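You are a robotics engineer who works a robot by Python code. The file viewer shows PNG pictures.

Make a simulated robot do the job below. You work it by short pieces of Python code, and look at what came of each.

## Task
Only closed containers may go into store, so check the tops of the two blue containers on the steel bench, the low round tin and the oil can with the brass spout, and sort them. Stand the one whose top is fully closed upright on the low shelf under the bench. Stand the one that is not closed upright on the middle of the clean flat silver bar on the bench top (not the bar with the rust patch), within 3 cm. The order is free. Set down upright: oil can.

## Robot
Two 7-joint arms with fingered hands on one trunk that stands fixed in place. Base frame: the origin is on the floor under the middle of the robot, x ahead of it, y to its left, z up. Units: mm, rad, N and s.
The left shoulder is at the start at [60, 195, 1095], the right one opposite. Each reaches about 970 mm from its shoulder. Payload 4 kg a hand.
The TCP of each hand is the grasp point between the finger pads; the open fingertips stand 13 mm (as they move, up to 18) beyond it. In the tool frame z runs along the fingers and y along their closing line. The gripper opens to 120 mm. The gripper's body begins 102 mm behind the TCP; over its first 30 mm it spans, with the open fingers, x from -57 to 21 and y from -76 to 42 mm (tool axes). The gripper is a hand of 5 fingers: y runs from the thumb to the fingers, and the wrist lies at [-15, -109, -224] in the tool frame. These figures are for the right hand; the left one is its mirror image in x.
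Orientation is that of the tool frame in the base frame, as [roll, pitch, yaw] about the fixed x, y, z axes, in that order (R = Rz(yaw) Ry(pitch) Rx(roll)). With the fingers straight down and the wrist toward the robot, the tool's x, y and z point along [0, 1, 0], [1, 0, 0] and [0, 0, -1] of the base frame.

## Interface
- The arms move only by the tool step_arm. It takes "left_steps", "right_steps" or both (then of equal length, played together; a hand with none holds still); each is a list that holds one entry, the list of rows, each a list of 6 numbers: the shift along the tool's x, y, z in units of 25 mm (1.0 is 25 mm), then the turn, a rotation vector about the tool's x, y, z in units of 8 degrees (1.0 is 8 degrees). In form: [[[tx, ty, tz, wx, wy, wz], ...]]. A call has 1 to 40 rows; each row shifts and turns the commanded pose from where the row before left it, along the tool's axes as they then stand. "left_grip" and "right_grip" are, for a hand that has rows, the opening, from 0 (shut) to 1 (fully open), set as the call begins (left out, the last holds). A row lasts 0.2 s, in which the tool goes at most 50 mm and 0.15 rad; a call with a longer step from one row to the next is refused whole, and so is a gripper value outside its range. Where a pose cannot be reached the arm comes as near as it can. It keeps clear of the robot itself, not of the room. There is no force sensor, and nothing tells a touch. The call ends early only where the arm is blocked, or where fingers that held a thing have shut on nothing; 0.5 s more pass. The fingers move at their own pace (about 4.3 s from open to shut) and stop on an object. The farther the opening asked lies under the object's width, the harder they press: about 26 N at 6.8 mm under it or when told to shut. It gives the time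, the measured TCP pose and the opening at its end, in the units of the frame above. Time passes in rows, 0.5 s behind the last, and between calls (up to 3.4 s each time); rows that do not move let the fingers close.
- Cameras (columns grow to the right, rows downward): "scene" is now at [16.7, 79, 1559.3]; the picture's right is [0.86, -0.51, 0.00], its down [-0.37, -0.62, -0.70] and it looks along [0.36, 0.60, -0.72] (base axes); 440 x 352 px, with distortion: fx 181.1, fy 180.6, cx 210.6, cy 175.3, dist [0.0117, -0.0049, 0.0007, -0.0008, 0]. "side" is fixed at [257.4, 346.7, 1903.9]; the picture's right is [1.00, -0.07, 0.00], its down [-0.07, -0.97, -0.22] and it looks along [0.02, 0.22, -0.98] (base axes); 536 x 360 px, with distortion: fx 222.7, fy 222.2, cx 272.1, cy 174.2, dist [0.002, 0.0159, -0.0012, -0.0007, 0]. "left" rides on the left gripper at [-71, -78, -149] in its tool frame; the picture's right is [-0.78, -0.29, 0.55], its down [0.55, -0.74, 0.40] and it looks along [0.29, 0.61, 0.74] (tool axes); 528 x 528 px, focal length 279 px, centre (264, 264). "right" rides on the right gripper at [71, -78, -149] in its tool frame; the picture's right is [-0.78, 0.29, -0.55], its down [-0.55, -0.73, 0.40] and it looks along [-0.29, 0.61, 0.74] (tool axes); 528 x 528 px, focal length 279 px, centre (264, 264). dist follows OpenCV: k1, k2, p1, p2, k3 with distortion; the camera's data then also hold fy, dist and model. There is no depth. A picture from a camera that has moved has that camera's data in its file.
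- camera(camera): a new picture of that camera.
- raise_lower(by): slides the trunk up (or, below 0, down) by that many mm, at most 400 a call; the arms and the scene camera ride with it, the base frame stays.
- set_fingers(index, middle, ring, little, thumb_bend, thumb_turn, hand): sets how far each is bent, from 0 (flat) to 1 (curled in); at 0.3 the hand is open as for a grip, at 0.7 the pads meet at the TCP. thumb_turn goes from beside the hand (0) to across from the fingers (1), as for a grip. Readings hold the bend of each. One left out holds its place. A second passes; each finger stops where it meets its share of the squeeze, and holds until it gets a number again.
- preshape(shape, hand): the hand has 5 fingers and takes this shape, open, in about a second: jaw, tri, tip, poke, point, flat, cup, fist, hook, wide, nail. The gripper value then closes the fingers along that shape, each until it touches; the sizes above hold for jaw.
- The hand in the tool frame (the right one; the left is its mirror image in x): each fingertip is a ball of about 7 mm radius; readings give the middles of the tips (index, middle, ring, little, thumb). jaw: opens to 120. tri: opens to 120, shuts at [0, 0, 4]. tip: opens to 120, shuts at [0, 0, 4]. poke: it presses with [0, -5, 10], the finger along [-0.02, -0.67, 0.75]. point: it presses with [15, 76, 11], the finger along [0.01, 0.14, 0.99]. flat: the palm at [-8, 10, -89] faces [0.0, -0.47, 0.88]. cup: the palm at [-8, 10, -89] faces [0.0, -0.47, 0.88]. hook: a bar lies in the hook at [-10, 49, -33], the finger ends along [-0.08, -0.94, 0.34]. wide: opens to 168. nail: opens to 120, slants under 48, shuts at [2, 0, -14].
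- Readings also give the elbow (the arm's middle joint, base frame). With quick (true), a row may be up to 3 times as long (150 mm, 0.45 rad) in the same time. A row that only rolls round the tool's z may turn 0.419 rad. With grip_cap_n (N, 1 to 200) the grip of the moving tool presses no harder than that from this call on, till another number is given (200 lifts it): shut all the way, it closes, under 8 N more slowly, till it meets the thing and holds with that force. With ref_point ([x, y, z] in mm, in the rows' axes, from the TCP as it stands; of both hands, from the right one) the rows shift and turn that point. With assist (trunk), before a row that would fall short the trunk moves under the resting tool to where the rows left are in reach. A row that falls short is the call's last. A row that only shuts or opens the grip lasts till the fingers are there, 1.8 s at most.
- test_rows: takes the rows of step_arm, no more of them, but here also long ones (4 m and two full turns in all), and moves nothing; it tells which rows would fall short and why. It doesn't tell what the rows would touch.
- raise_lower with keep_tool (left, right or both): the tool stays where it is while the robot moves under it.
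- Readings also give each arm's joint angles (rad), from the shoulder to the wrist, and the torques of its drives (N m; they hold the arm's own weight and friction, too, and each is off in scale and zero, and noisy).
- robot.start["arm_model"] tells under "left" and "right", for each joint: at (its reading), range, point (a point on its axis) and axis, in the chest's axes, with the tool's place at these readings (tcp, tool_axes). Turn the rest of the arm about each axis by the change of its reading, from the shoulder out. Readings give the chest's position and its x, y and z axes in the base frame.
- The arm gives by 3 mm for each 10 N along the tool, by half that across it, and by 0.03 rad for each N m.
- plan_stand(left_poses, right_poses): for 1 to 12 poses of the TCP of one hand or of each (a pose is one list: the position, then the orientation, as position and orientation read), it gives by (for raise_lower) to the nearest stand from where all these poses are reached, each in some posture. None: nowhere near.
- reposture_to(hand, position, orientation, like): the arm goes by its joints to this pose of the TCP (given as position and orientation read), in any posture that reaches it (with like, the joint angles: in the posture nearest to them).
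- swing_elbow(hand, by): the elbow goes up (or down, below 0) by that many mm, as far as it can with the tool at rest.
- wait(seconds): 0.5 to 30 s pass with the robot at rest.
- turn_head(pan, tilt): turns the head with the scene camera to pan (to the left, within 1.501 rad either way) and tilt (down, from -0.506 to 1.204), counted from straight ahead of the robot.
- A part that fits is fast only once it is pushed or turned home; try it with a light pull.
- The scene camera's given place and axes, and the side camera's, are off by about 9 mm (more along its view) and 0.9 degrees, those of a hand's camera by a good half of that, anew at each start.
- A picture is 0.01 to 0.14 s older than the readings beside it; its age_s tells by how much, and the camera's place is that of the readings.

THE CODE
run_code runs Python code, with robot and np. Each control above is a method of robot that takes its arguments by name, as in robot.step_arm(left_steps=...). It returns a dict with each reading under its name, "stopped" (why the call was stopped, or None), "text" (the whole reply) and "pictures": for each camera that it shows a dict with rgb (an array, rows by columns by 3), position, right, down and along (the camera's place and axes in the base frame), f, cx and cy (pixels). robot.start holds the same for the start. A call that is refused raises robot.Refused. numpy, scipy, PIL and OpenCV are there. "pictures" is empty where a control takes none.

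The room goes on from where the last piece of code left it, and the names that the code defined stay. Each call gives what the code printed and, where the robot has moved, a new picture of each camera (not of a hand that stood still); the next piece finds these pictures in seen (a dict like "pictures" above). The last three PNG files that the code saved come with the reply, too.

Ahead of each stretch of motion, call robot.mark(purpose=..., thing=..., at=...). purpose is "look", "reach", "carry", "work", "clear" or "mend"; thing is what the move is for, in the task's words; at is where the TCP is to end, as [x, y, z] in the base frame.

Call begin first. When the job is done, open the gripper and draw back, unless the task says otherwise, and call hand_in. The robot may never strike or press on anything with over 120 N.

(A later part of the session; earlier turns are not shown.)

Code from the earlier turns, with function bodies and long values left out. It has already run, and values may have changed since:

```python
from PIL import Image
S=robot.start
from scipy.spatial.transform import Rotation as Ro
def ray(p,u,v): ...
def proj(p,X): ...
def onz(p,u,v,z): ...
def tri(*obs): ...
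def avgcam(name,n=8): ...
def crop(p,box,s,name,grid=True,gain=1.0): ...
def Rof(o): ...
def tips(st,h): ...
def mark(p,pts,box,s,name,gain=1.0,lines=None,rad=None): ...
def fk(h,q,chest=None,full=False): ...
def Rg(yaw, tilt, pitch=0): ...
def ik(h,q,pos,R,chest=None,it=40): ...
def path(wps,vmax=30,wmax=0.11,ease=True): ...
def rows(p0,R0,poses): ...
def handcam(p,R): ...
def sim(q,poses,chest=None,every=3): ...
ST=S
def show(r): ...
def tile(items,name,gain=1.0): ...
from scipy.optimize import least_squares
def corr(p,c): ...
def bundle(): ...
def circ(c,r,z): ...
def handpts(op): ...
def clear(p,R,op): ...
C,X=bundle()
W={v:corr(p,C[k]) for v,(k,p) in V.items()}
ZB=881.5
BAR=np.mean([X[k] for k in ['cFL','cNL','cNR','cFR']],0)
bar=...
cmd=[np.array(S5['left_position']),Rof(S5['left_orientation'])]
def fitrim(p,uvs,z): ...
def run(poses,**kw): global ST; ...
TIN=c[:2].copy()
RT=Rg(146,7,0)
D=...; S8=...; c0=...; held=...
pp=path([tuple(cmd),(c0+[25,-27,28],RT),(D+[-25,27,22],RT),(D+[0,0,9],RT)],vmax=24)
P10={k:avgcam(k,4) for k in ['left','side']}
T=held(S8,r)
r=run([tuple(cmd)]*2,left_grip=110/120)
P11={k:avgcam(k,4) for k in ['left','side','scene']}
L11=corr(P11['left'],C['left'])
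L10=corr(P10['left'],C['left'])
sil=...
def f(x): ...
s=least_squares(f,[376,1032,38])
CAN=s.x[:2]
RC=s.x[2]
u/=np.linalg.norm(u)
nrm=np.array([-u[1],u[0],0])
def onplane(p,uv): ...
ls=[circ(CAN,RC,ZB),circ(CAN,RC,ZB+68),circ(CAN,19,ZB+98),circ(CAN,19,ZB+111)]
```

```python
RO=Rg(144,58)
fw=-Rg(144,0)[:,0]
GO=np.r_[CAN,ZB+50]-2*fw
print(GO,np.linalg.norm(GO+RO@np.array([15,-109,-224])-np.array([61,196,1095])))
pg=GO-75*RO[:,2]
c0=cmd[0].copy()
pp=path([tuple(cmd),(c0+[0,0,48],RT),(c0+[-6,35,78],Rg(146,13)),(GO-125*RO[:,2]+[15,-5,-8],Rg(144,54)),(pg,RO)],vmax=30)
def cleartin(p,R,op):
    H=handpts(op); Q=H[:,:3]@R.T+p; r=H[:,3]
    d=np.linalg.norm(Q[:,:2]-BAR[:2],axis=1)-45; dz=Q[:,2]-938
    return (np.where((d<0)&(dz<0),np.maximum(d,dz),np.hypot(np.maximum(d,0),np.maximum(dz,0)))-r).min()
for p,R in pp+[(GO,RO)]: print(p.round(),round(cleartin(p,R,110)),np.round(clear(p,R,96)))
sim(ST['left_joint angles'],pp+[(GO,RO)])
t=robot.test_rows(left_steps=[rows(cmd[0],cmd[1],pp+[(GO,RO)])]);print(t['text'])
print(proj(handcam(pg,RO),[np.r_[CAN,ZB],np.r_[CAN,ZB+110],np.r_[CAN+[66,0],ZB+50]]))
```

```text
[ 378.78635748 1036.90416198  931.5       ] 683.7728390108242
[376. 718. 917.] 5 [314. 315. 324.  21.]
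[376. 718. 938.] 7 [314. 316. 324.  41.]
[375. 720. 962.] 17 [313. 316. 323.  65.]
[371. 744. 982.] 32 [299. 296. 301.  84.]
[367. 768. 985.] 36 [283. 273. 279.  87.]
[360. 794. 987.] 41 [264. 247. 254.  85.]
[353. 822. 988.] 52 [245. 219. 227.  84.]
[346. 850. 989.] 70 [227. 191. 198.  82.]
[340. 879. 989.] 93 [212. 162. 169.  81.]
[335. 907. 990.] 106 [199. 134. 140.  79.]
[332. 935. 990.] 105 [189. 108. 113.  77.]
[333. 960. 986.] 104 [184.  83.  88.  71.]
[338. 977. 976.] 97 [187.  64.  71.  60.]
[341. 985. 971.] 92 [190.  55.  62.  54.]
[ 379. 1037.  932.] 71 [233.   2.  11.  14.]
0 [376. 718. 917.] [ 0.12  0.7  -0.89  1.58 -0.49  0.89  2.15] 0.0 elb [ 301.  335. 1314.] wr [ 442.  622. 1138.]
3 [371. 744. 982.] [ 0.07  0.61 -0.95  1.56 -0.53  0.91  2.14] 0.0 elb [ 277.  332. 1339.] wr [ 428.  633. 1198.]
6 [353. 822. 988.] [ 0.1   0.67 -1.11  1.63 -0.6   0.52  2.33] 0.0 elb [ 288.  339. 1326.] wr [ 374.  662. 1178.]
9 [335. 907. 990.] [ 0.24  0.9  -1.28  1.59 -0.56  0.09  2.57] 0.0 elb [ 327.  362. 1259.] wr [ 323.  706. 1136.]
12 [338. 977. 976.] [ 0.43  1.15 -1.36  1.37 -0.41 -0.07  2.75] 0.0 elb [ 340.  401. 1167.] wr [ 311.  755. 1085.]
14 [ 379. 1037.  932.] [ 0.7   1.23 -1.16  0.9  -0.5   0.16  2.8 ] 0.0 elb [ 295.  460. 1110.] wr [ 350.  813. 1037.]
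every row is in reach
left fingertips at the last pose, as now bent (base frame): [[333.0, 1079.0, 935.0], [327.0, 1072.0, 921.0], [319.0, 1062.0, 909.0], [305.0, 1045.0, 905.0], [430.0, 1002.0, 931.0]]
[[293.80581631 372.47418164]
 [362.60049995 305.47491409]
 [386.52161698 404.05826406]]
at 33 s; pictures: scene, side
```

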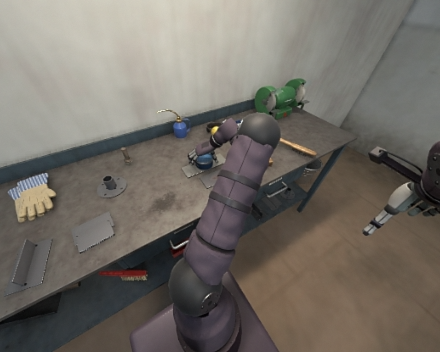

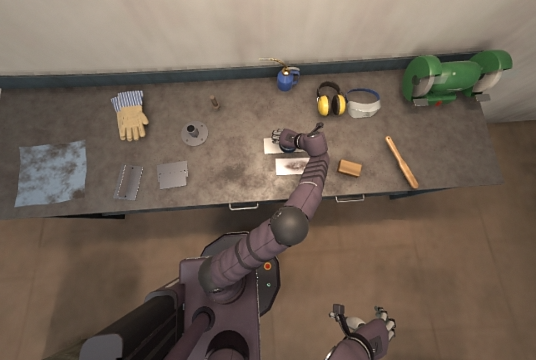

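```python
def segd(a,b,c,d):
    A=np.linspace(a,b,25);B=np.linspace(c,d,25); return np.linalg.norm(A[:,None]-B[None],axis=2).min()
pr,Rr_,ptsR,_=fk('right',S['right_joint angles'],None,True)
HR=handpts(120); HR[:,0]*=-1; QR=HR[:,:3]@Rr_.T+pr; rR=HR[:,3]
QR=np.vstack([QR,np.linspace(ptsR[3],ptsR[5],10)]); rR=np.r_[rR,[55]*10]
def canpts():
    o=[]
    for z in (0,35,68):
        for a in np.linspace(0,2*np.pi,12,endpoint=False): o.append([CAN[0]+39*np.cos(a),CAN[1]+39*np.sin(a),ZB+z])
    for s_,z in [(67,33),(67,90),(63,120),(-16,155),(-39,172),(-65,180),(-93,183),(-125,183)]: o.append(np.r_[CAN,ZB+z]+u*s_)
    return (np.array(o)-GO)@RO
CPT=canpts()
def boxd(Q,lo,hi): return np.linalg.norm(np.maximum(np.maximum(np.array(lo)-Q,Q-np.array(hi)),0),axis=1)
BOX=[((-1100,448,865),(1345,1100,883)),((-90,462,680),(900,1050,870)),((70,420,762),(220,470,785)),((585,420,762),(740,470,785)),((326,665,880),(417,756,939))]
def check(q,p,R,dz):
    ch=np.array(S['chest position'])+[0,0,dz]
    pts=fk('left',q,ch,True)[2]
    H=handpts(80); Q=np.vstack([H[:,:3]@R.T+p,np.linspace(pts[1],pts[3],8),np.linspace(pts[3],pts[5],10),CPT@R.T+p]); r=np.r_[H[:,3],[70]*8,[58]*10,[3]*len(CPT)]
    b=min((boxd(Q,*B)-r).min() for B in BOX)
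    ra=(np.linalg.norm(Q[:,None]-(QR+[0,0,dz])[None],axis=2)-r[:,None]-rR[None]).min()
    return round(b),round(ra),pts
def sim2(q,poses,dz=0,every=2):
    for i,(p,R) in enumerate(poses):
        q,e=ik('left',q,p,R,np.array(S['chest position'])+[0,0,dz])
        if i%every==0 or i==len(poses)-1:
            b,ra,pts=check(q,p,R,dz)
            print(i,p.round(),q.round(2),round(e,3),'elb',pts[3].round(),'wr',pts[5].round(),'bench',b,'right',ra)
    return q
q=sim2(ST['left_joint angles'],pp+[(GO,RO)],every=20)
w1=[(GO,RO),(GO+[0,-15,35],RO),(np.array([450,820,1015.]),Rg(135,58)),(np.array([560,520,1000.]),Rg(115,58)),(np.array([600,310,960.]),Rg(105,58))]
p1=path(w1,vmax=40)
q=sim2(q,p1)
dz=-400
w2=[(w1[-1][0]+[0,0,dz],w1[-1][1]),(np.array([540,400,400.]),Rg(112,58)),(np.array([420,560,335.]),Rg(122,58)),(np.array([410,570,300.]),Rg(122,58))]
p2=path(w2,vmax=40)
q=sim2(q,p2,dz)
allp=pp[2::3]+[(GO,RO)]+p1[1::2]+[p1[-1]]+[(p-[0,0,dz],R) for p,R in p2]
t=robot.test_rows(left_steps=[rows(cmd[0],cmd[1],allp)]);print(len(allp),t['text'])
```

```text
0 [376. 718. 917.] [ 0.12  0.7  -0.89  1.58 -0.49  0.89  2.15] 0.0 elb [ 301.  335. 1314.] wr [ 442.  622. 1138.] bench -10 right 125
14 [ 379. 1037.  932.] [ 0.7   1.23 -1.16  0.9  -0.5   0.16  2.8 ] 0.0 elb [ 295.  460. 1110.] wr [ 350.  813. 1037.] bench -3 right 275
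0 [ 379. 1032.  946.] [ 0.67  1.2  -1.16  0.95 -0.5   0.15  2.79] 0.0 elb [ 300.  454. 1124.] wr [ 350.  808. 1052.] bench 10 right 269
2 [384. 994. 983.] [ 0.49  1.14 -1.28  1.2  -0.46  0.03  2.76] 0.0 elb [ 330.  415. 1163.] wr [ 348.  771. 1089.] bench 47 right 226
4 [ 410.  920. 1005.] [ 0.22  1.15 -1.44  1.5  -0.38 -0.09  2.73] 0.0 elb [ 368.  344. 1190.] wr [ 363.  699. 1111.] bench 69 right 155
6 [ 443.  838. 1015.] [-0.02  1.2  -1.53  1.73 -0.32 -0.15  2.71] 0.0 elb [ 390.  266. 1203.] wr [ 383.  620. 1121.] bench 53 right 86
8 [ 471.  764. 1014.] [-0.21  1.27 -1.57  1.9  -0.26 -0.22  2.69] 0.0 elb [ 397.  198. 1206.] wr [ 394.  552. 1120.] bench 28 right 42
10 [ 501.  690. 1012.] [-0.39  1.34 -1.58  2.03 -0.22 -0.25  2.69] 0.0 elb [ 392.  133. 1205.] wr [ 406.  485. 1117.] bench 43 right -15
12 [ 530.  616. 1007.] [-0.56  1.41 -1.56  2.13 -0.18 -0.26  2.69] 0.0 elb [ 375.   71. 1202.] wr [ 418.  420. 1113.] bench 62 right -37
14 [ 555.  541. 1002.] [-0.73  1.47 -1.53  2.2  -0.14 -0.25  2.71] 0.0 elb [ 347.   13. 1197.] wr [ 426.  356. 1108.] bench 66 right -15
16 [573. 465. 993.] [-0.9   1.54 -1.47  2.25 -0.1  -0.2   2.74] 0.0 elb [ 309.  -40. 1188.] wr [ 431.  290. 1099.] bench 57 right 1
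18 [588. 389. 979.] [-1.06  1.61 -1.4   2.26 -0.05 -0.12  2.79] 0.0 elb [ 265.  -83. 1175.] wr [ 436.  223. 1085.] bench 47 right 12
20 [598. 324. 963.] [-1.19  1.67 -1.32  2.25 -0.02 -0.04  2.84] 0.0 elb [ 225. -112. 1161.] wr [ 437.  166. 1069.] bench 88 right 27
21 [600. 310. 960.] [-1.21  1.68 -1.31  2.24 -0.01 -0.02  2.85] 0.0 elb [ 216. -117. 1159.] wr [ 437.  154. 1066.] bench 100 right 31
0 [597. 314. 546.] [-1.2   1.71 -1.29  2.24  0.01 -0.03  2.86] 0.0 elb [ 220. -117.  746.] wr [436. 157. 652.] bench 61 right 42
2 [582. 339. 484.] [-1.13  1.86 -1.2   2.22  0.1  -0.08  2.95] 0.0 elb [ 234. -114.  687.] wr [427. 175. 590.] bench 73 right 99
4 [558. 375. 426.] [-1.05  2.   -1.13  2.18  0.21 -0.13  3.  ] 0.0 elb [ 245. -100.  630.] wr [410. 204. 532.] bench 119 right 153
6 [527. 418. 389.] [-0.95  2.06 -1.1   2.14  0.39 -0.17  2.91] 0.025 elb [264. -80. 603.] wr [391. 238. 498.] bench 155 right 176
8 [481. 482. 370.] [-0.76  2.06 -1.1   2.14  0.58 -0.3   2.71] 0.003 elb [303. -41. 589.] wr [354. 295. 477.] bench 165 right 164
10 [436. 541. 351.] [-0.56  2.06 -1.11  2.12  0.61 -0.42  2.68] 0.0 elb [335.   9. 571.] wr [320. 348. 457.] bench 165 right 149
12 [413. 567. 314.] [-0.42  2.06 -1.09  2.01  0.77 -0.46  2.51] 0.0 elb [350.  45. 558.] wr [303. 370. 419.] bench 165 right 150
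13 [410. 570. 300.] [-0.39  2.06 -1.08  1.97  0.83 -0.47  2.44] 0.0 elb [353.  53. 554.] wr [300. 373. 406.] bench 165 right 151
31 every row is in reach
left fingertips at the last pose, as now bent (base frame): [[383.0, 626.0, 703.0], [375.0, 622.0, 688.0], [364.0, 615.0, 677.0], [344.0, 606.0, 672.0], [444.0, 519.0, 699.0]]
at 33 s; pictures: scene, side
```

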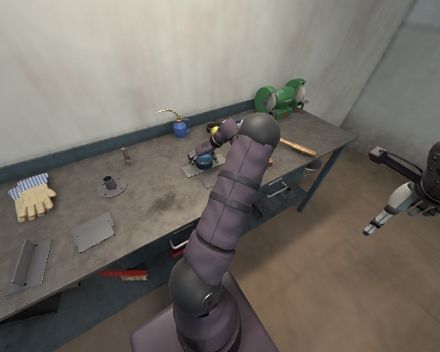

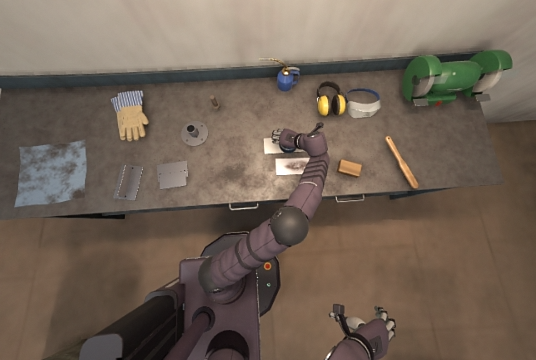

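```python
robot.mark(purpose='reach',thing='oil can',at=[float(v) for v in GO])
r=run(pp)
P12={k:avgcam(k,6) for k in ['left','side','scene']}; S12=r
L12=corr(P12['left'],C['left'])
hd=np.array([np.r_[CAN,ZB+z]+u*s_ for s_,z in [(25,105),(53,99),(65,87),(66,33),(51,18)]])
mark(L12,tips(r,'left'),(200,170,480,470),4,'a.png',lines=ls+[hd,np.array([[300,1088,ZB],[480,1088,ZB]]),np.array([[300,1088,961],[480,1088,961]])],gain=1.3)
```

```text
stopped None
time 36.6
left_position [342.6, 985.3, 972.3]
left_orientation [-3.141, 1.014, -2.203]
left_opening 109.2
left_bend [0.33, 0.33, 0.33, 0.34, 0.34, 0.97]
left_fingertips [[-6.5, 62.7, 4.7], [10.9, 63.3, 4.7], [28.3, 63.0, 0.6], [43.0, 65.3, -15.5], [-0.5, -63.1, 3.1]]
left_joint angles [0.456, 1.166, -1.358, 1.325, -0.321, -0.059, 2.686]
left_joint torques [-6.61, -20.97, -9.52, -4.22, 0.01, -0.18, 0.05]
left_elbow [333.5, 406.6, 1156.8]
chest position [1.6, 2.6, 1094.6]
trunk travel left (down, up) [-517.0, 73.0]
err [ 1.2 -0.1  1.1] [ 0.07 -0.07 -0.25]
at 37 s; pictures: scene, left, side, a.png
```

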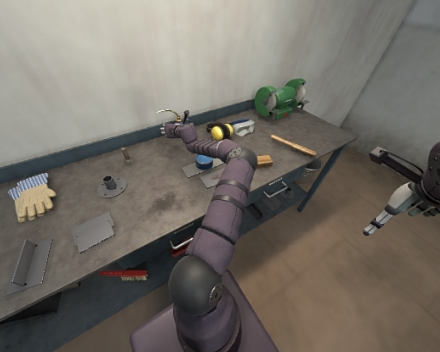

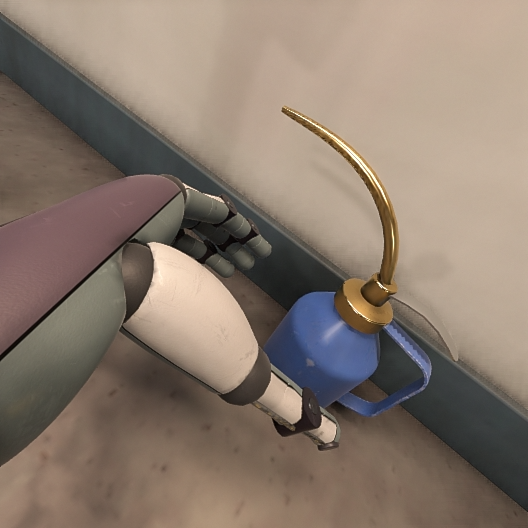

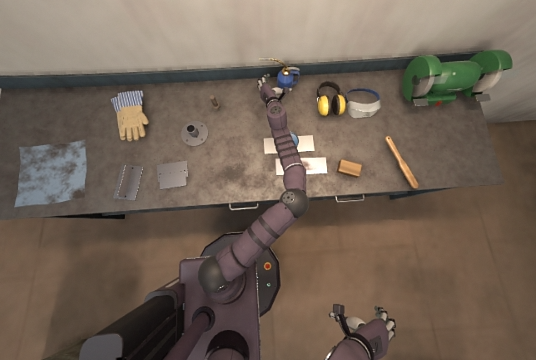

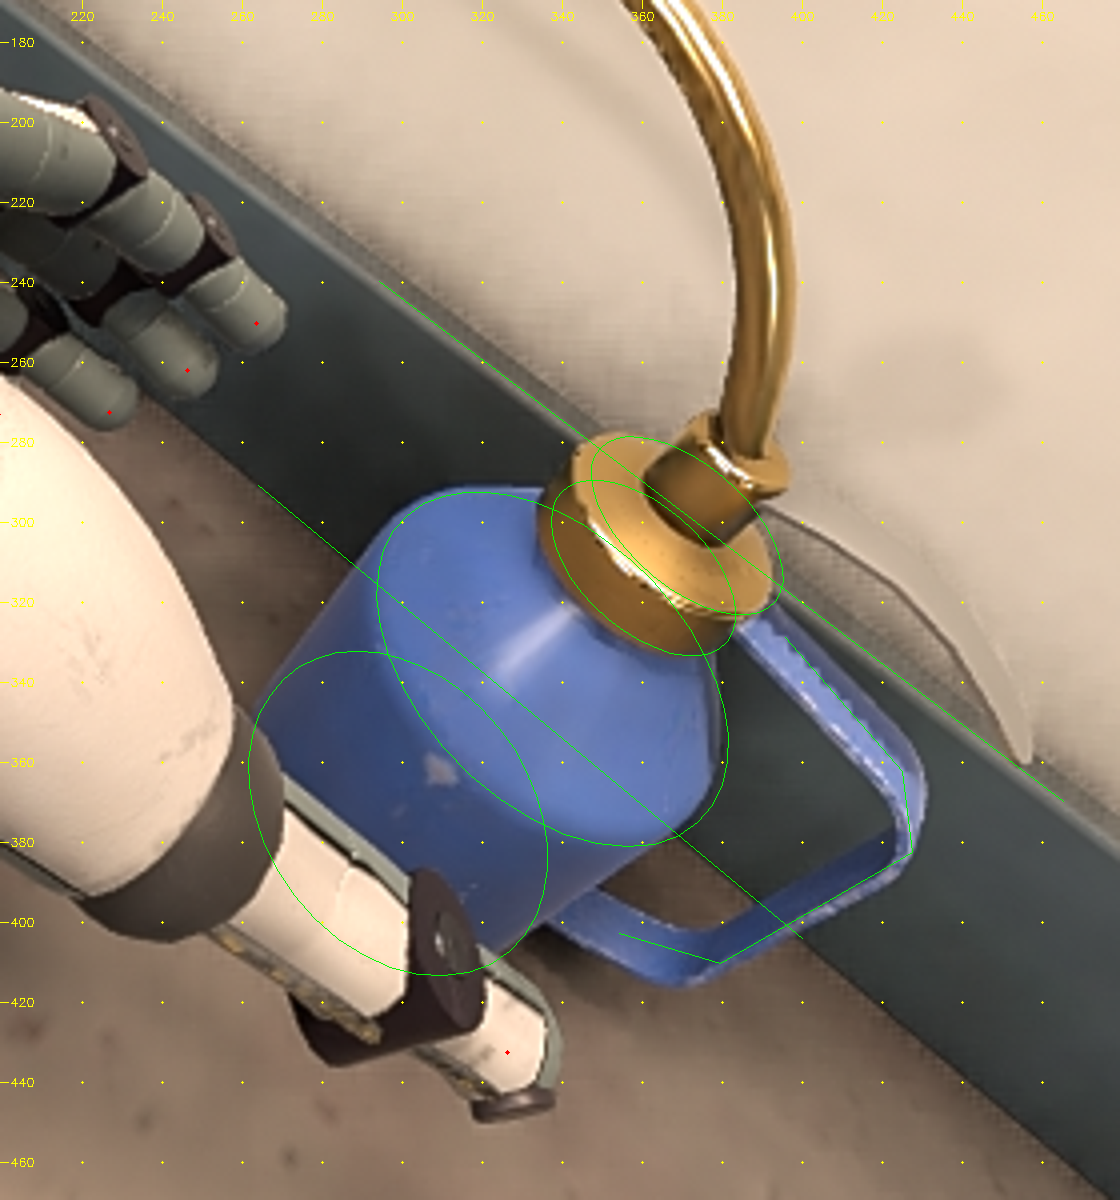

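```python
sil+=[(L12,(265,344)),(L12,(276,328.5)),(L12,(288,312.3)),(L12,(350,389)),(L12,(335,399.5)),(L12,(325,406.5))]
s=least_squares(f,[376,1032,38]); print(s.x,np.round(s.fun,1)); CAN=s.x[:2]; RC=s.x[2]
sp=tri((L12,283,109),(W['L1'],304,130.5),(W['sd'],258.5,58.5)); print(sp)
u=np.r_[CAN-sp[0][:2],0]; u/=np.linalg.norm(u); print(np.degrees(np.arctan2(u[1],u[0])))
GO=np.r_[CAN,ZB+50]-1.5*fw
off=np.array(ST['left_position'])-cmd[0]
print(GO,np.round(clear(GO,RO,96)))
r=run(path([tuple(cmd),(GO-off,RO)],vmax=18),left_grip=97/120)
P13=avgcam('left',6); S13=r
L13=corr(P13,C['left'])
ls=[circ(CAN,RC,ZB),circ(CAN,RC,ZB+66),circ(CAN,19,ZB+97),circ(CAN,19,ZB+109)]
mark(L13,tips(r,'left'),(200,170,480,470),4,'a.png',lines=ls,gain=1.3)
print(tips(r,'left').round())
```

```text
[ 379.21392631 1037.94751268   38.90545988] [-0.8 -0.4  0.9  1.2  0.7  0.5 -1.7 -2.4  1.  -0.   1.6 -1.3  0.2  0.2  0.6  1.   1.1 -0.8 -0.7 -0.7]
(array([ 258. , 1046.1, 1063.1]), [0.3, 0.3, 0.4])
-3.84774853050108
[ 378.33224843 1036.73398719  931.5       ] [233.   2.  11.  14.]
stopped None
time 38.4
left_position [377.0, 1036.3, 931.4]
left_orientation [3.138, 1.012, -2.202]
left_opening 96.9
left_bend [0.38, 0.38, 0.37, 0.38, 0.38, 0.98]
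left_fingertips [[-6.1, 54.8, 4.8], [11.0, 56.1, 5.1], [27.8, 56.3, -0.1], [42.8, 59.6, -14.9], [-0.2, -56.6, 4.1]]
left_joint angles [0.688, 1.257, -1.222, 0.874, -0.248, 0.168, 2.615]
left_joint torques [-5.99, -24.36, -7.0, -5.55, -0.61, -0.27, 0.14]
left_elbow [301.9, 458.2, 1102.3]
chest position [1.2, 1.7, 1094.3]
trunk travel left (down, up) [-517.0, 73.0]
err [-0.1 -0.6  1. ] [0.05 0.1  0.01]
[[ 337. 1074.  934.]
 [ 331. 1068.  919.]
 [ 323. 1057.  908.]
 [ 308. 1043.  903.]
 [ 425. 1006.  929.]]
at 38 s; pictures: scene, left, side, a.png
```

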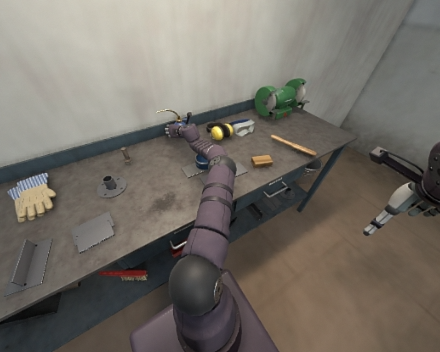

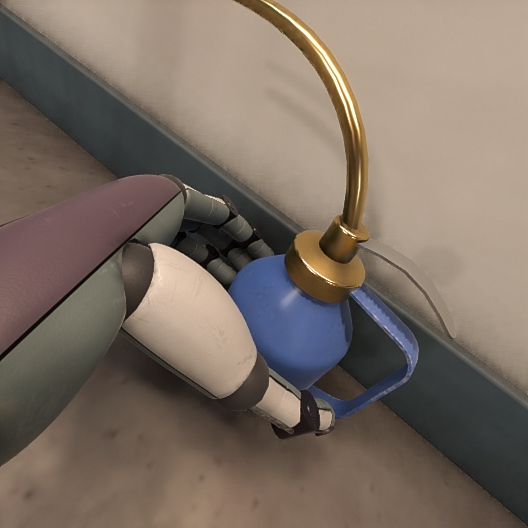

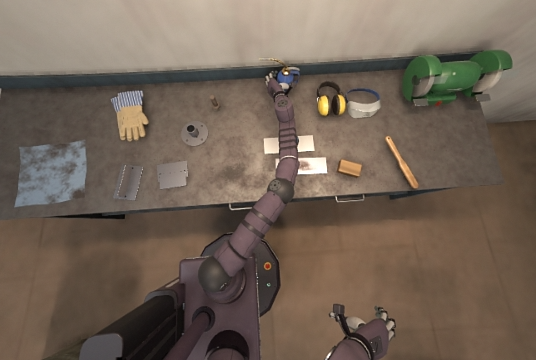

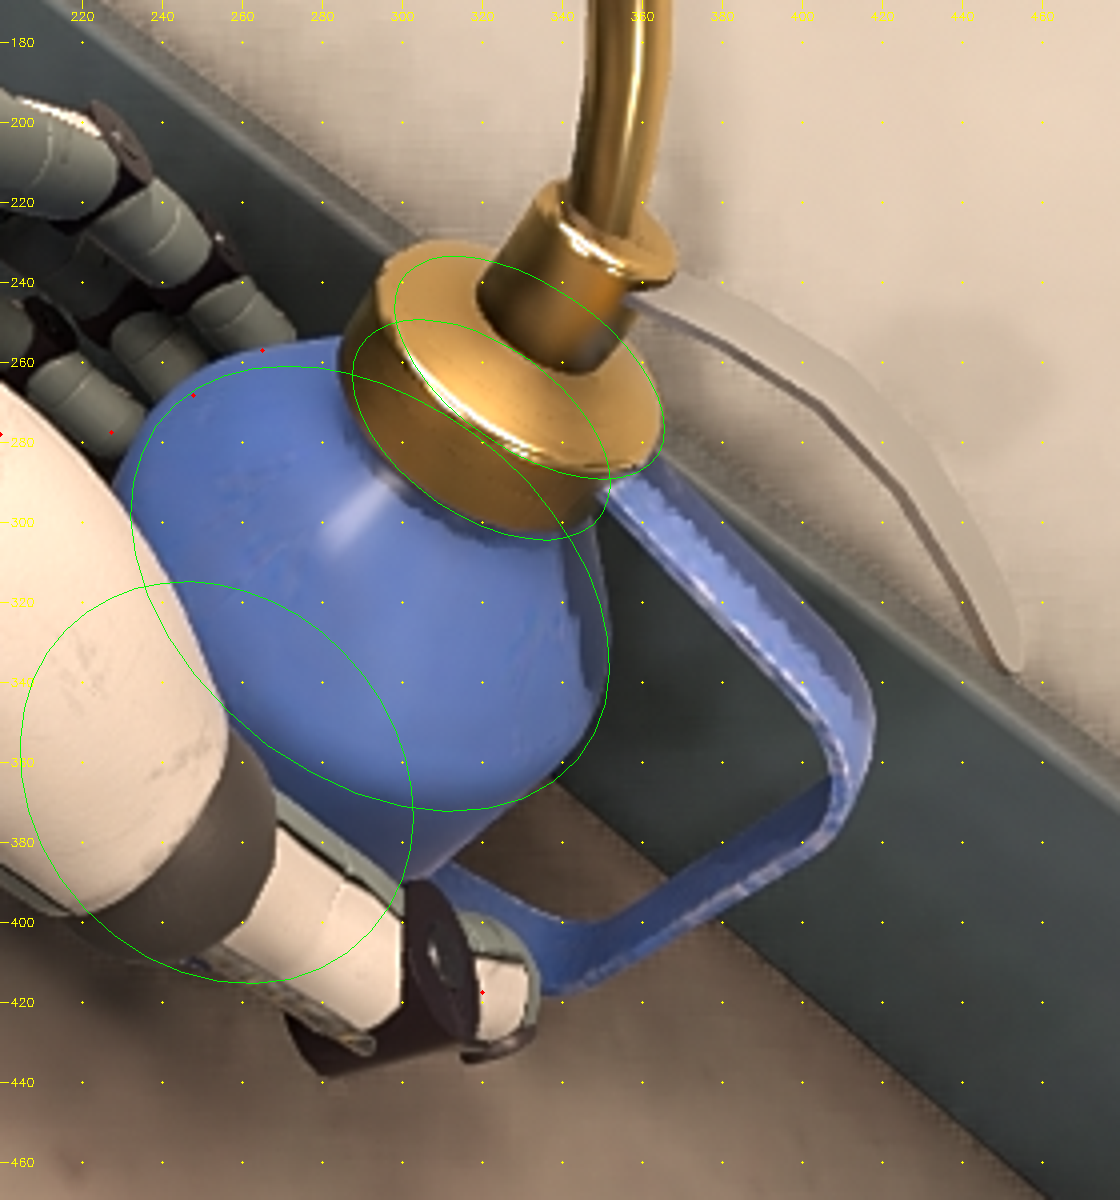

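```python
r=run([tuple(cmd)]*4,left_grip=0.0,grip_cap_n=200)
P14=avgcam('left',4); S14=r; c0=cmd[0].copy()
robot.mark(purpose='carry',thing='oil can',at=[410,570,300])
if 68<r['left_opening']<82:
    r=run(path([tuple(cmd),(c0+[0,-4,15],RO)],vmax=8))
P15=avgcam('left',4); S15=r
T=held(S14,r)
a=mark(corr(P14,C['left']),tips(S14,'left'),(200,190,440,450),3,'a.png',lines=ls,gain=1.3)
b=mark(corr(P15,C['left']),tips(r,'left'),(200,190,440,450),3,'a.png',lines=[T(l) for l in ls],gain=1.3)
Image.fromarray(np.hstack([a,b])).save('a.png')
```

```text
stopped None
time 40.8
left_position [377.3, 1036.5, 931.2]
left_orientation [3.135, 1.012, -2.207]
left_opening 66.7
left_bend [0.48, 0.47, 0.49, 0.52, 0.48, 0.99]
left_fingertips [[-6.0, 40.6, 5.0], [10.7, 41.1, 3.9], [27.7, 39.3, -0.2], [42.0, 38.0, -14.9], [-0.9, -43.3, 3.9]]
left_joint angles [0.689, 1.258, -1.223, 0.873, -0.25, 0.168, 2.615]
left_joint torques [-5.47, -24.83, -7.15, -4.64, -0.36, 0.09, 0.17]
left_elbow [298.2, 453.8, 1103.1]
chest position [1.3, 1.7, 1094.3]
trunk travel left (down, up) [-517.0, 73.0]
err [ 0.2 -0.4  0.8] [ 0.1   0.17 -0.13]
at 41 s; pictures: scene, left, side, a.png
```

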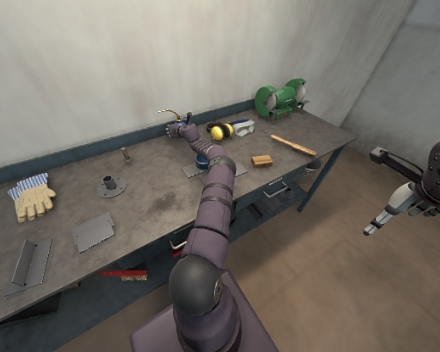

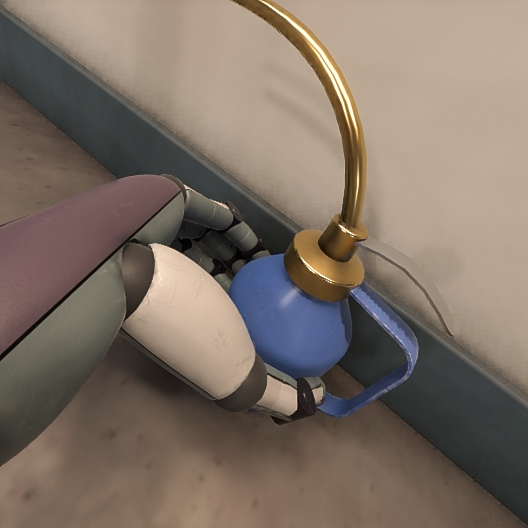

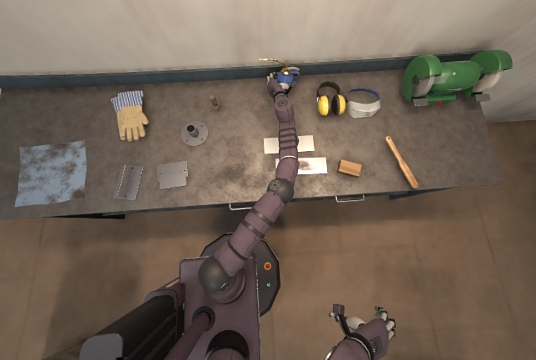

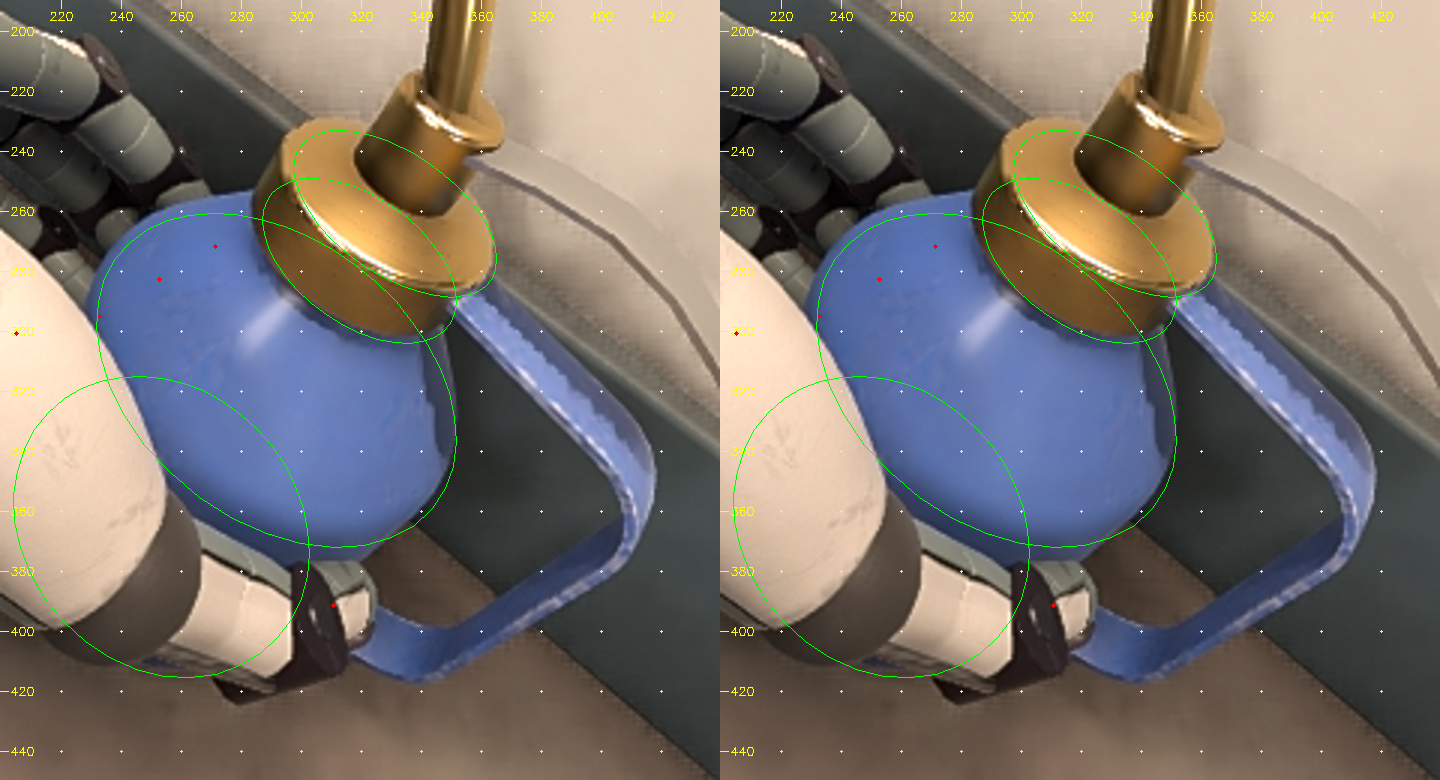

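```python
r=run(path([tuple(cmd),(c0+[0,-4,15],RO)],vmax=8))
P15=avgcam('left',4); S15=r
T=held(S14,r)
a=mark(corr(P14,C['left']),tips(S14,'left'),(200,190,440,450),3,'a.png',lines=ls,gain=1.3)
b=mark(corr(P15,C['left']),tips(r,'left'),(200,190,440,450),3,'a.png',lines=[T(l) for l in ls],gain=1.3)
Image.fromarray(np.hstack([a,b])).save('a.png')
```

```text
stopped None
time 42.2
left_position [376.8, 1031.5, 946.4]
left_orientation [-3.141, 1.014, -2.202]
left_opening 66.6
left_bend [0.48, 0.47, 0.49, 0.52, 0.48, 1.0]
left_fingertips [[-6.0, 40.6, 5.0], [10.9, 42.0, 4.4], [27.7, 39.3, -0.2], [42.0, 38.0, -14.9], [1.3, -42.8, 3.7]]
left_joint angles [0.658, 1.222, -1.222, 0.918, -0.244, 0.159, 2.585]
left_joint torques [-6.94, -26.64, -9.01, -6.33, -0.51, -0.4, 0.24]
left_elbow [301.7, 450.1, 1116.2]
chest position [1.3, 2.1, 1094.3]
trunk travel left (down, up) [-517.0, 73.0]
err [-0.3 -1.4  1. ] [ 0.07 -0.07 -0.19]
at 42 s; pictures: scene, left, side, a.png
```

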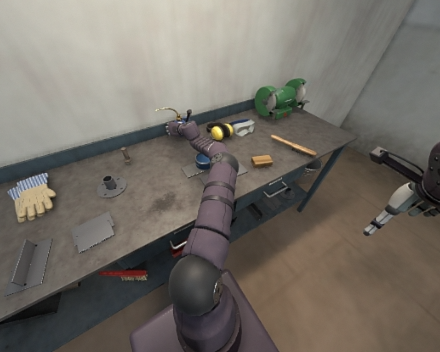

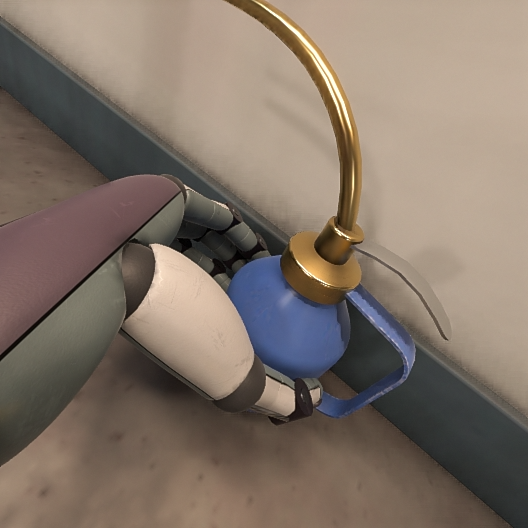

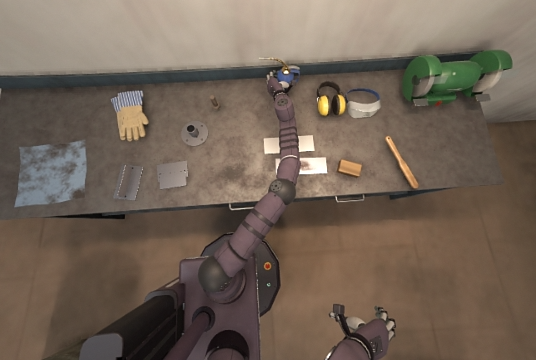

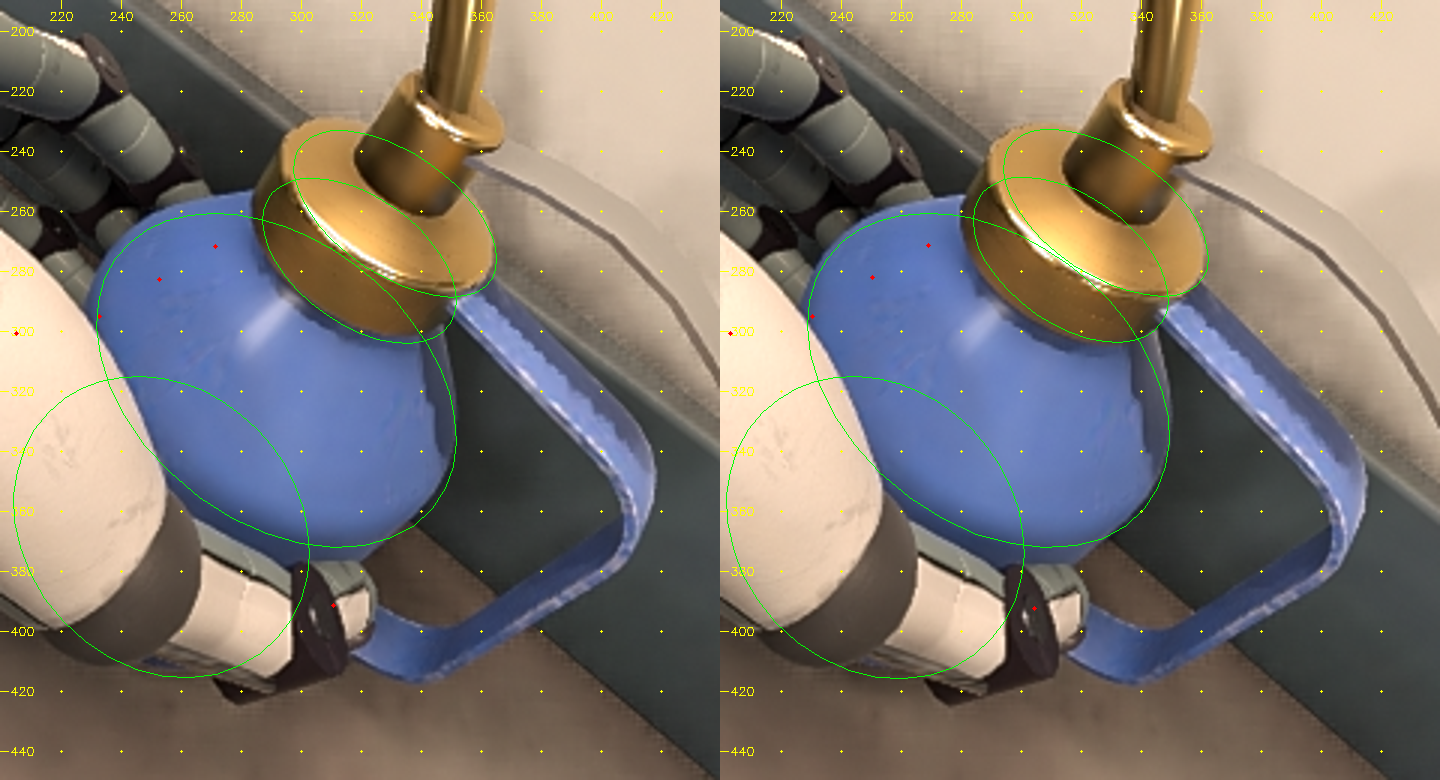

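```python
CPT=canpts()
def rightpts(qr):
    pr,Rq,ptsR,_=fk('right',qr,None,True)
    Q=np.vstack([HR[:,:3]@Rq.T+pr,np.linspace(ptsR[3],ptsR[5],10),np.linspace(ptsR[1],ptsR[3],8)]); return Q,np.r_[HR[:,3],[55]*10,[65]*8]
def trial(w1,w2,dz,rgoal=None,verb=False):
    global QR,rR
    q=np.array(ST['left_joint angles']); qr=np.array(S['right_joint angles'])
    p1=path(w1,vmax=34); p2=path(w2,vmax=34)
    pr0,Rr0=fk('right',qr); n=len(p1)
    mb=mr=999; me=0; qs=[]
    for i,(p,R) in enumerate(p1+p2):
        d=0 if i<n else dz
        if rgoal is not None:
            s_=min(1,(i+1)/(0.6*n)); s_=s_*s_*(3-2*s_)
            qr,_=ik('right',qr,pr0+s_*(np.array(rgoal[:3])-pr0),Ro.from_euler('z',s_*rgoal[3],degrees=True).as_matrix()@Rr0)
        QR,rR=rightpts(qr)
        q,e=ik('left',q,p,R,np.array(S['chest position'])+[0,0,d]); qs.append(q)
        b,ra,pts=check(q,p,R,d)
        if i>1: mb=min(mb,b)
        mr=min(mr,ra); me=max(me,e)
        if verb and i%2==0: print(i,p.round(),q.round(2),round(e,3),'elb',pts[3].round(),'wr',pts[5].round(),'bench',b,'right',ra)
    qs=np.array(qs); return mb,mr,round(me,3),qs.min(0).round(2),qs.max(0).round(2)
def plan(xe,ye,yaw,zend=960,yawp=112):
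    w1=[tuple(cmd),(cmd[0]+[8,-30,25],RO),(np.array([470,830,1020.]),Rg(144-(144-yaw)*.28,58)),(np.array([xe-50,540,1005.]),Rg(144-(144-yaw)*.72,58)),(np.array([xe,ye,zend*1.]),Rg(yaw,58))]
    w2=[(w1[-1][0]+[0,0,-400],w1[-1][1]),(np.array([(xe+410)/2+20,420,400.]),Rg((yaw+yawp)/2,58)),(np.array([420,560,335.]),Rg(yawp,58)),(np.array([410,570,300.]),Rg(yawp,58))]
    return w1,w2
for xe,ye,yaw in [(600,310,105),(680,310,105),(620,290,90),(700,290,90),(620,275,75),(700,275,75),(640,270,60)]:
    w1,w2=plan(xe,ye,yaw)
    print(xe,ye,yaw,trial(w1,w2,-400),trial(w1,w2,-400,[520,-200,1182,-30])[:2])
```

```text
600 310 105 (45, -32, np.float64(0.0), array([-1.21,  1.14, -1.54,  0.95, -0.24, -0.75,  2.45]), array([ 0.63,  2.06, -1.07,  2.24,  0.68,  0.16,  2.78])) (45, 45)
680 310 105 (46, -37, np.float64(0.002), array([-1.06,  1.14, -1.52,  0.95, -0.24, -0.75,  2.47]), array([ 0.63,  2.06, -1.07,  2.16,  0.68,  0.16,  2.82])) (46, 96)
620 290 90 (45, -23, np.float64(0.0), array([-1.16,  1.11, -1.51,  0.95, -0.24, -0.75,  2.35]), array([ 0.63,  2.06, -1.07,  2.27,  0.68,  0.16,  2.64])) (45, 70)
700 290 90 (46, -33, np.float64(0.0), array([-1.03,  1.11, -1.49,  0.95, -0.24, -0.75,  2.4 ]), array([ 0.63,  2.06, -1.07,  2.17,  0.68,  0.16,  2.68])) (46, 112)
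620 275 75 (45, -20, np.float64(0.0), array([-1.07,  1.08, -1.48,  0.95, -0.24, -0.84,  2.21]), array([ 0.63,  1.94, -1.02,  2.35,  0.7 ,  0.16,  2.58])) (45, 108)
700 275 75 (45, -23, np.float64(0.0), array([-0.96,  1.08, -1.46,  0.95, -0.24, -0.8 ,  2.27]), array([ 0.63,  2.01, -1.05,  2.16,  0.69,  0.16,  2.58])) (45, 113)
640 270 60 (45, -26, np.float64(0.0), array([-0.89,  1.01, -1.43,  0.95, -0.29, -1.01,  2.03]), array([ 0.63,  1.71, -0.91,  2.32,  0.7 ,  0.16,  2.58])) (45, 114)
at 42 s; pictures: none, as the robot has not moved
```

```python
print('rack',[onz(W['R0'],*p,z).round() for p,z in [((365,450),0),((370,410),0),((440,420),500),((450,440),700)]])
w1,w2=plan(620,285,85,yawp=108)
print(trial(w1,w2,-400,[520,-170,1182,-25]))
mid=(np.array([535,650,1012.]),Rg(111,58))
pa=path([w1[0],w1[1],w1[2],mid],vmax=28)
rc=[np.array(ST['right_position']),Rof(ST['right_orientation'])]
n=len(pa); ss=[(lambda s_:s_*s_*(3-2*s_))((i+1)/n) for i in range(n)]
ra=[(rc[0]+s_*(np.array([520,-170,rc[0][2]])-rc[0]),Ro.from_euler('z',-25*s_,degrees=True).as_matrix()@rc[1]) for s_ in ss]
rrows=rows(rc[0],rc[1],ra)
t=robot.test_rows(left_steps=[rows(cmd[0],cmd[1],pa)],right_steps=[rrows]);print(n,t['text'])
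if 'every row is in reach' in t['text']:
    robot.mark(purpose='carry',thing='oil can',at=[410,570,300])
    r=run(pa,right_steps=[rrows]); print(r['right_position'],r['right_elbow'])
    P16={k:avgcam(k,3) for k in ['left','side','scene']}; S16=r
    T=held(S14,r)
    b=mark(corr(P16['left'],C['left']),tips(r,'left'),(200,190,440,450),3,'a.png',lines=[T(l) for l in ls],gain=1.3)
    a=mark(corr(P15,C['left']),tips(S15,'left'),(200,190,440,450),3,'a.png',lines=[held(S14,S15)(l) for l in ls],gain=1.3)
    Image.fromarray(np.hstack([a,b])).save('a.png')
```

```text
rack [array([  785., -1408.,     0.]), array([ 1019., -1432.,     0.]), array([  929., -1330.,   500.]), array([  755., -1027.,   700.])]
(46, 81, np.float64(0.0), array([-1.14,  1.1 , -1.5 ,  0.95, -0.24, -0.86,  2.3 ]), array([ 0.63,  2.06, -1.06,  2.3 ,  0.64,  0.16,  2.58]))
18 every row is in reach
left fingertips at the last pose, as now bent (base frame): [[527.0, 690.0, 1015.0], [518.0, 688.0, 1001.0], [507.0, 681.0, 989.0], [488.0, 672.0, 985.0], [552.0, 610.0, 1010.0]]
right fingertips at the last pose, as now bent (base frame): [[583.0, -194.0, 1178.0], [576.0, -209.0, 1178.0], [570.0, -225.0, 1183.0], [564.0, -239.0, 1201.0], [459.0, -143.0, 1181.0]]
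stopped None
time 47.3
left_position [534.1, 647.5, 1014.0]
left_orientation [-3.14, 1.008, -2.778]
left_opening 66.5
left_bend [0.47, 0.47, 0.49, 0.52, 0.48, 1.0]
left_fingertips [[-6.0, 40.6, 5.0], [10.9, 42.0, 4.4], [27.7, 39.3, -0.2], [42.0, 38.0, -14.9], [-0.3, -42.9, 4.1]]
left_joint angles [-0.443, 1.168, -1.503, 2.084, -0.098, -0.461, 2.306]
left_joint torques [-8.63, -12.7, -10.31, -4.96, 0.71, -0.9, 0.23]
left_elbow [371.8, 139.7, 1259.5]
chest position [2.0, 1.5, 1094.8]
trunk travel left (down, up) [-517.0, 73.0]
err [-0.9 -2.5  2. ] [-0.13  0.21 -0.24]
[520.2, -171.6, 1183.5] [96.9, -304.7, 1430.0]
at 47 s; pictures: scene, right, left, side, a.png
```

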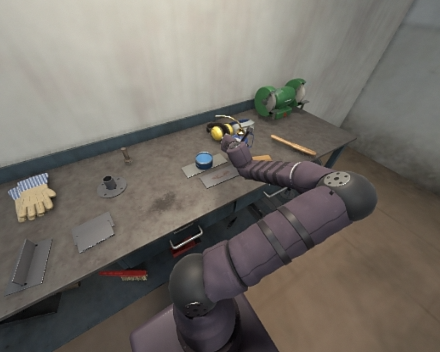

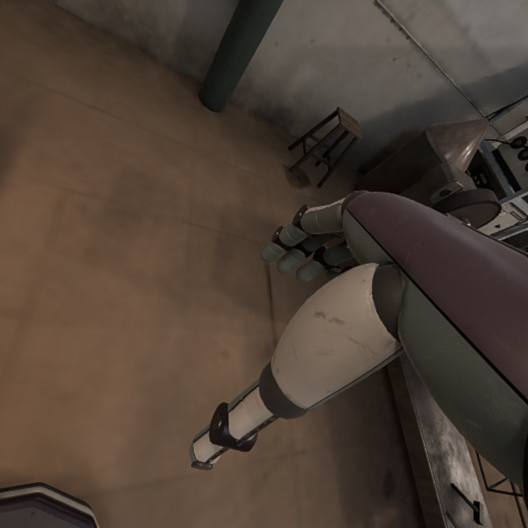

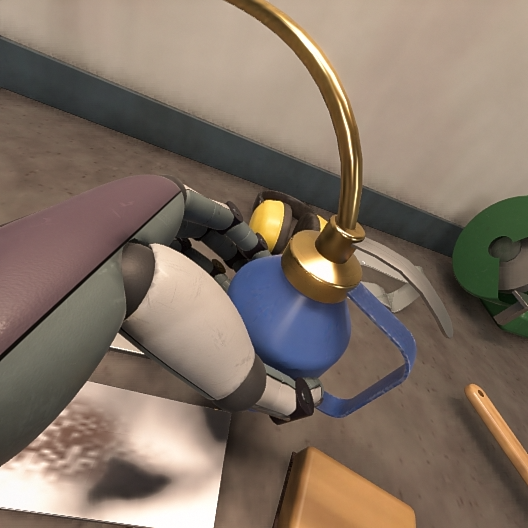

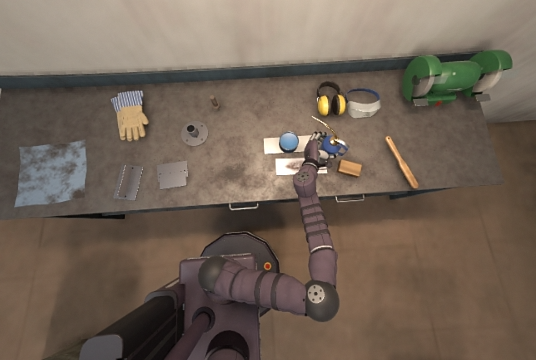

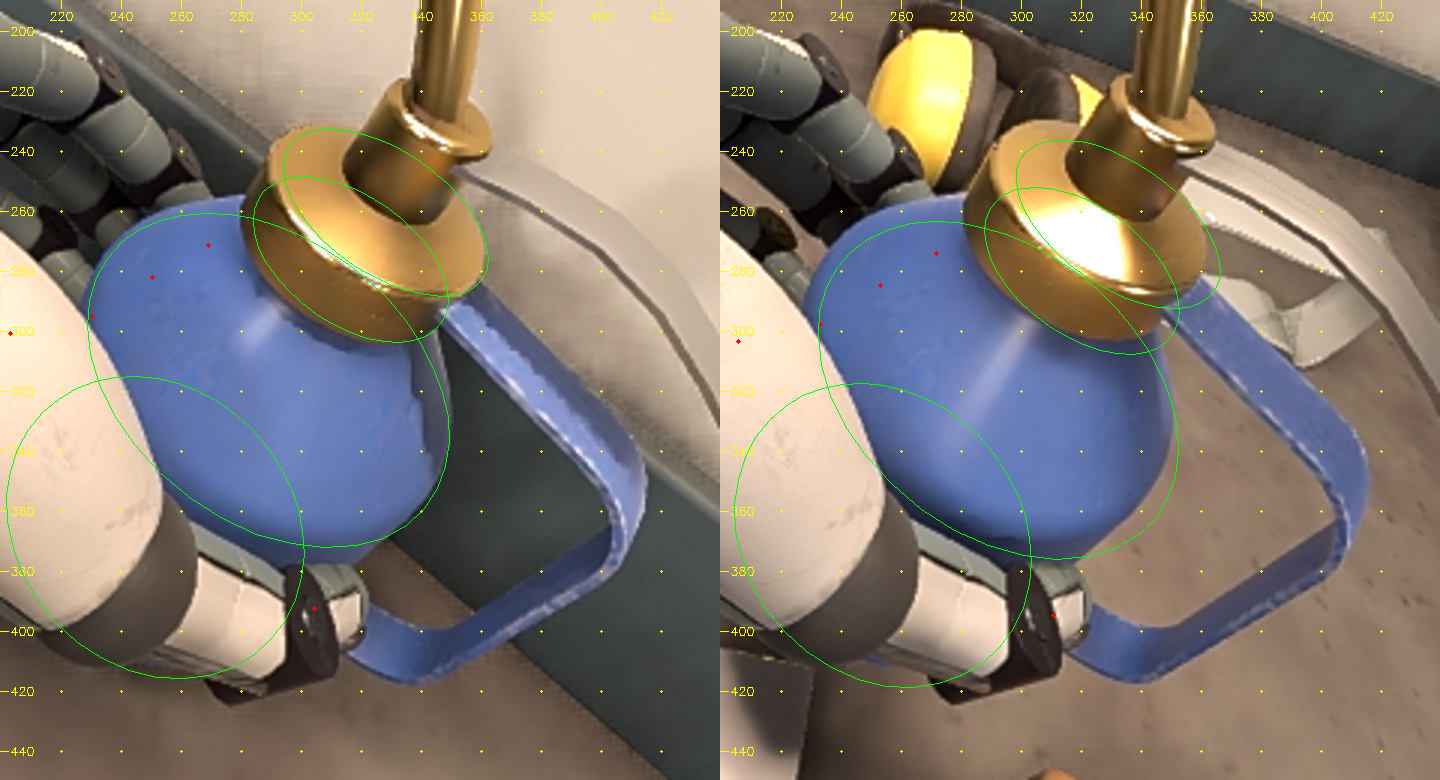

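```python
R16=corr(seen['right'],C['right'])
print('table right',[onz(R16,*p,z).round() for z in (750,950) for p in [(402,365),(412,450),(425,525)]])
QR,rR=rightpts(np.array(ST['right_joint angles']))
end=(np.array([620,280,975.]),Rg(85,58))
pb=path([tuple(cmd),(np.array([585,440,1008.]),Rg(96,58)),end],vmax=28)
q=sim2(ST['left_joint angles'],pb)
t=robot.test_rows(left_steps=[rows(cmd[0],cmd[1],pb)]);print(t['text'])
if 'every row is in reach' in t['text']:
    r=run(pb)
    P17={k:avgcam(k,3) for k in ['left','side','scene']}; S17=r
    p=np.array(r['left_position']);R=Rof(r['left_orientation'])
    print('can max y',(CPT@R.T+p)[:,1].max())
    for d in (0,-100,-200,-300,-400): print(d,check(np.array(r['left_joint angles']),p+[0,0,d],R,d)[:2])
    crop(P17['scene'],(130,180,310,300),7,'a.png',gain=2.2)
```

```text
table right [array([  553., -1026.,   750.]), array([ 317., -963.,  750.]), array([ 154., -938.,  750.]), array([ 528., -699.,  950.]), array([ 373., -657.,  950.]), array([ 267., -641.,  950.])]
0 [ 537.  641. 1012.] [-0.46  1.19 -1.5   2.09 -0.08 -0.46  2.31] 0.0 elb [ 371.  136. 1255.] wr [ 390.  470. 1118.] bench 63 right 155
2 [ 548.  595. 1012.] [-0.56  1.21 -1.5   2.16 -0.06 -0.48  2.3 ] 0.0 elb [ 361.  101. 1258.] wr [ 391.  433. 1118.] bench 76 right 131
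4 [ 561.  543. 1011.] [-0.68  1.25 -1.49  2.22 -0.03 -0.49  2.3 ] 0.0 elb [ 345.   62. 1259.] wr [ 394.  391. 1117.] bench 75 right 112
6 [ 574.  490. 1010.] [-0.79  1.29 -1.47  2.27 -0.   -0.49  2.3 ] 0.0 elb [ 325.   25. 1258.] wr [ 397.  350. 1116.] bench 74 right 104
8 [ 586.  437. 1008.] [-0.9   1.33 -1.44  2.31  0.03 -0.47  2.31] 0.0 elb [ 302.   -9. 1255.] wr [ 400.  309. 1114.] bench 72 right 103
10 [ 597.  385. 1002.] [-1.    1.38 -1.4   2.32  0.07 -0.45  2.33] 0.0 elb [ 278.  -40. 1246.] wr [ 404.  269. 1108.] bench 70 right 99
12 [609. 333. 990.] [-1.09  1.44 -1.35  2.32  0.12 -0.43  2.35] 0.0 elb [ 255.  -68. 1232.] wr [ 409.  229. 1096.] bench 92 right 103
14 [618. 289. 978.] [-1.16  1.49 -1.31  2.3   0.16 -0.4   2.37] 0.0 elb [ 235.  -88. 1217.] wr [ 413.  196. 1084.] bench 117 right 80
15 [620. 280. 975.] [-1.17  1.51 -1.3   2.3   0.17 -0.4   2.37] 0.0 elb [ 231.  -92. 1213.] wr [ 414.  189. 1081.] bench 123 right 74
every row is in reach
left fingertips at the last pose, as now bent (base frame): [[630.0, 320.0, 977.0], [621.0, 322.0, 963.0], [607.0, 320.0, 951.0], [587.0, 321.0, 947.0], [618.0, 236.0, 973.0]]
stopped None
time 51.8
left_position [619.2, 279.1, 975.1]
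left_orientation [3.132, 1.007, 3.042]
left_opening 66.5
left_bend [0.47, 0.47, 0.49, 0.52, 0.48, 1.0]
left_fingertips [[-6.0, 40.6, 5.0], [10.9, 42.0, 4.4], [27.7, 39.3, -0.2], [42.0, 38.0, -14.9], [-0.3, -42.9, 4.1]]
left_joint angles [-1.175, 1.499, -1.299, 2.306, 0.175, -0.396, 2.353]
left_joint torques [-7.1, -13.31, -9.98, -1.87, 0.62, -0.94, 0.21]
left_elbow [230.5, -92.5, 1217.8]
chest position [2.5, -1.7, 1094.5]
trunk travel left (down, up) [-517.0, 73.0]
err [-0.8 -0.9  0.1] [ 0.32  0.27 -0.24]
can max y 389.68103962121705
0 (124, 73)
-100 (90, 73)
-200 (61, 73)
-300 (41, 73)
-400 (61, 73)
at 52 s; pictures: scene, left, side, a.png
```

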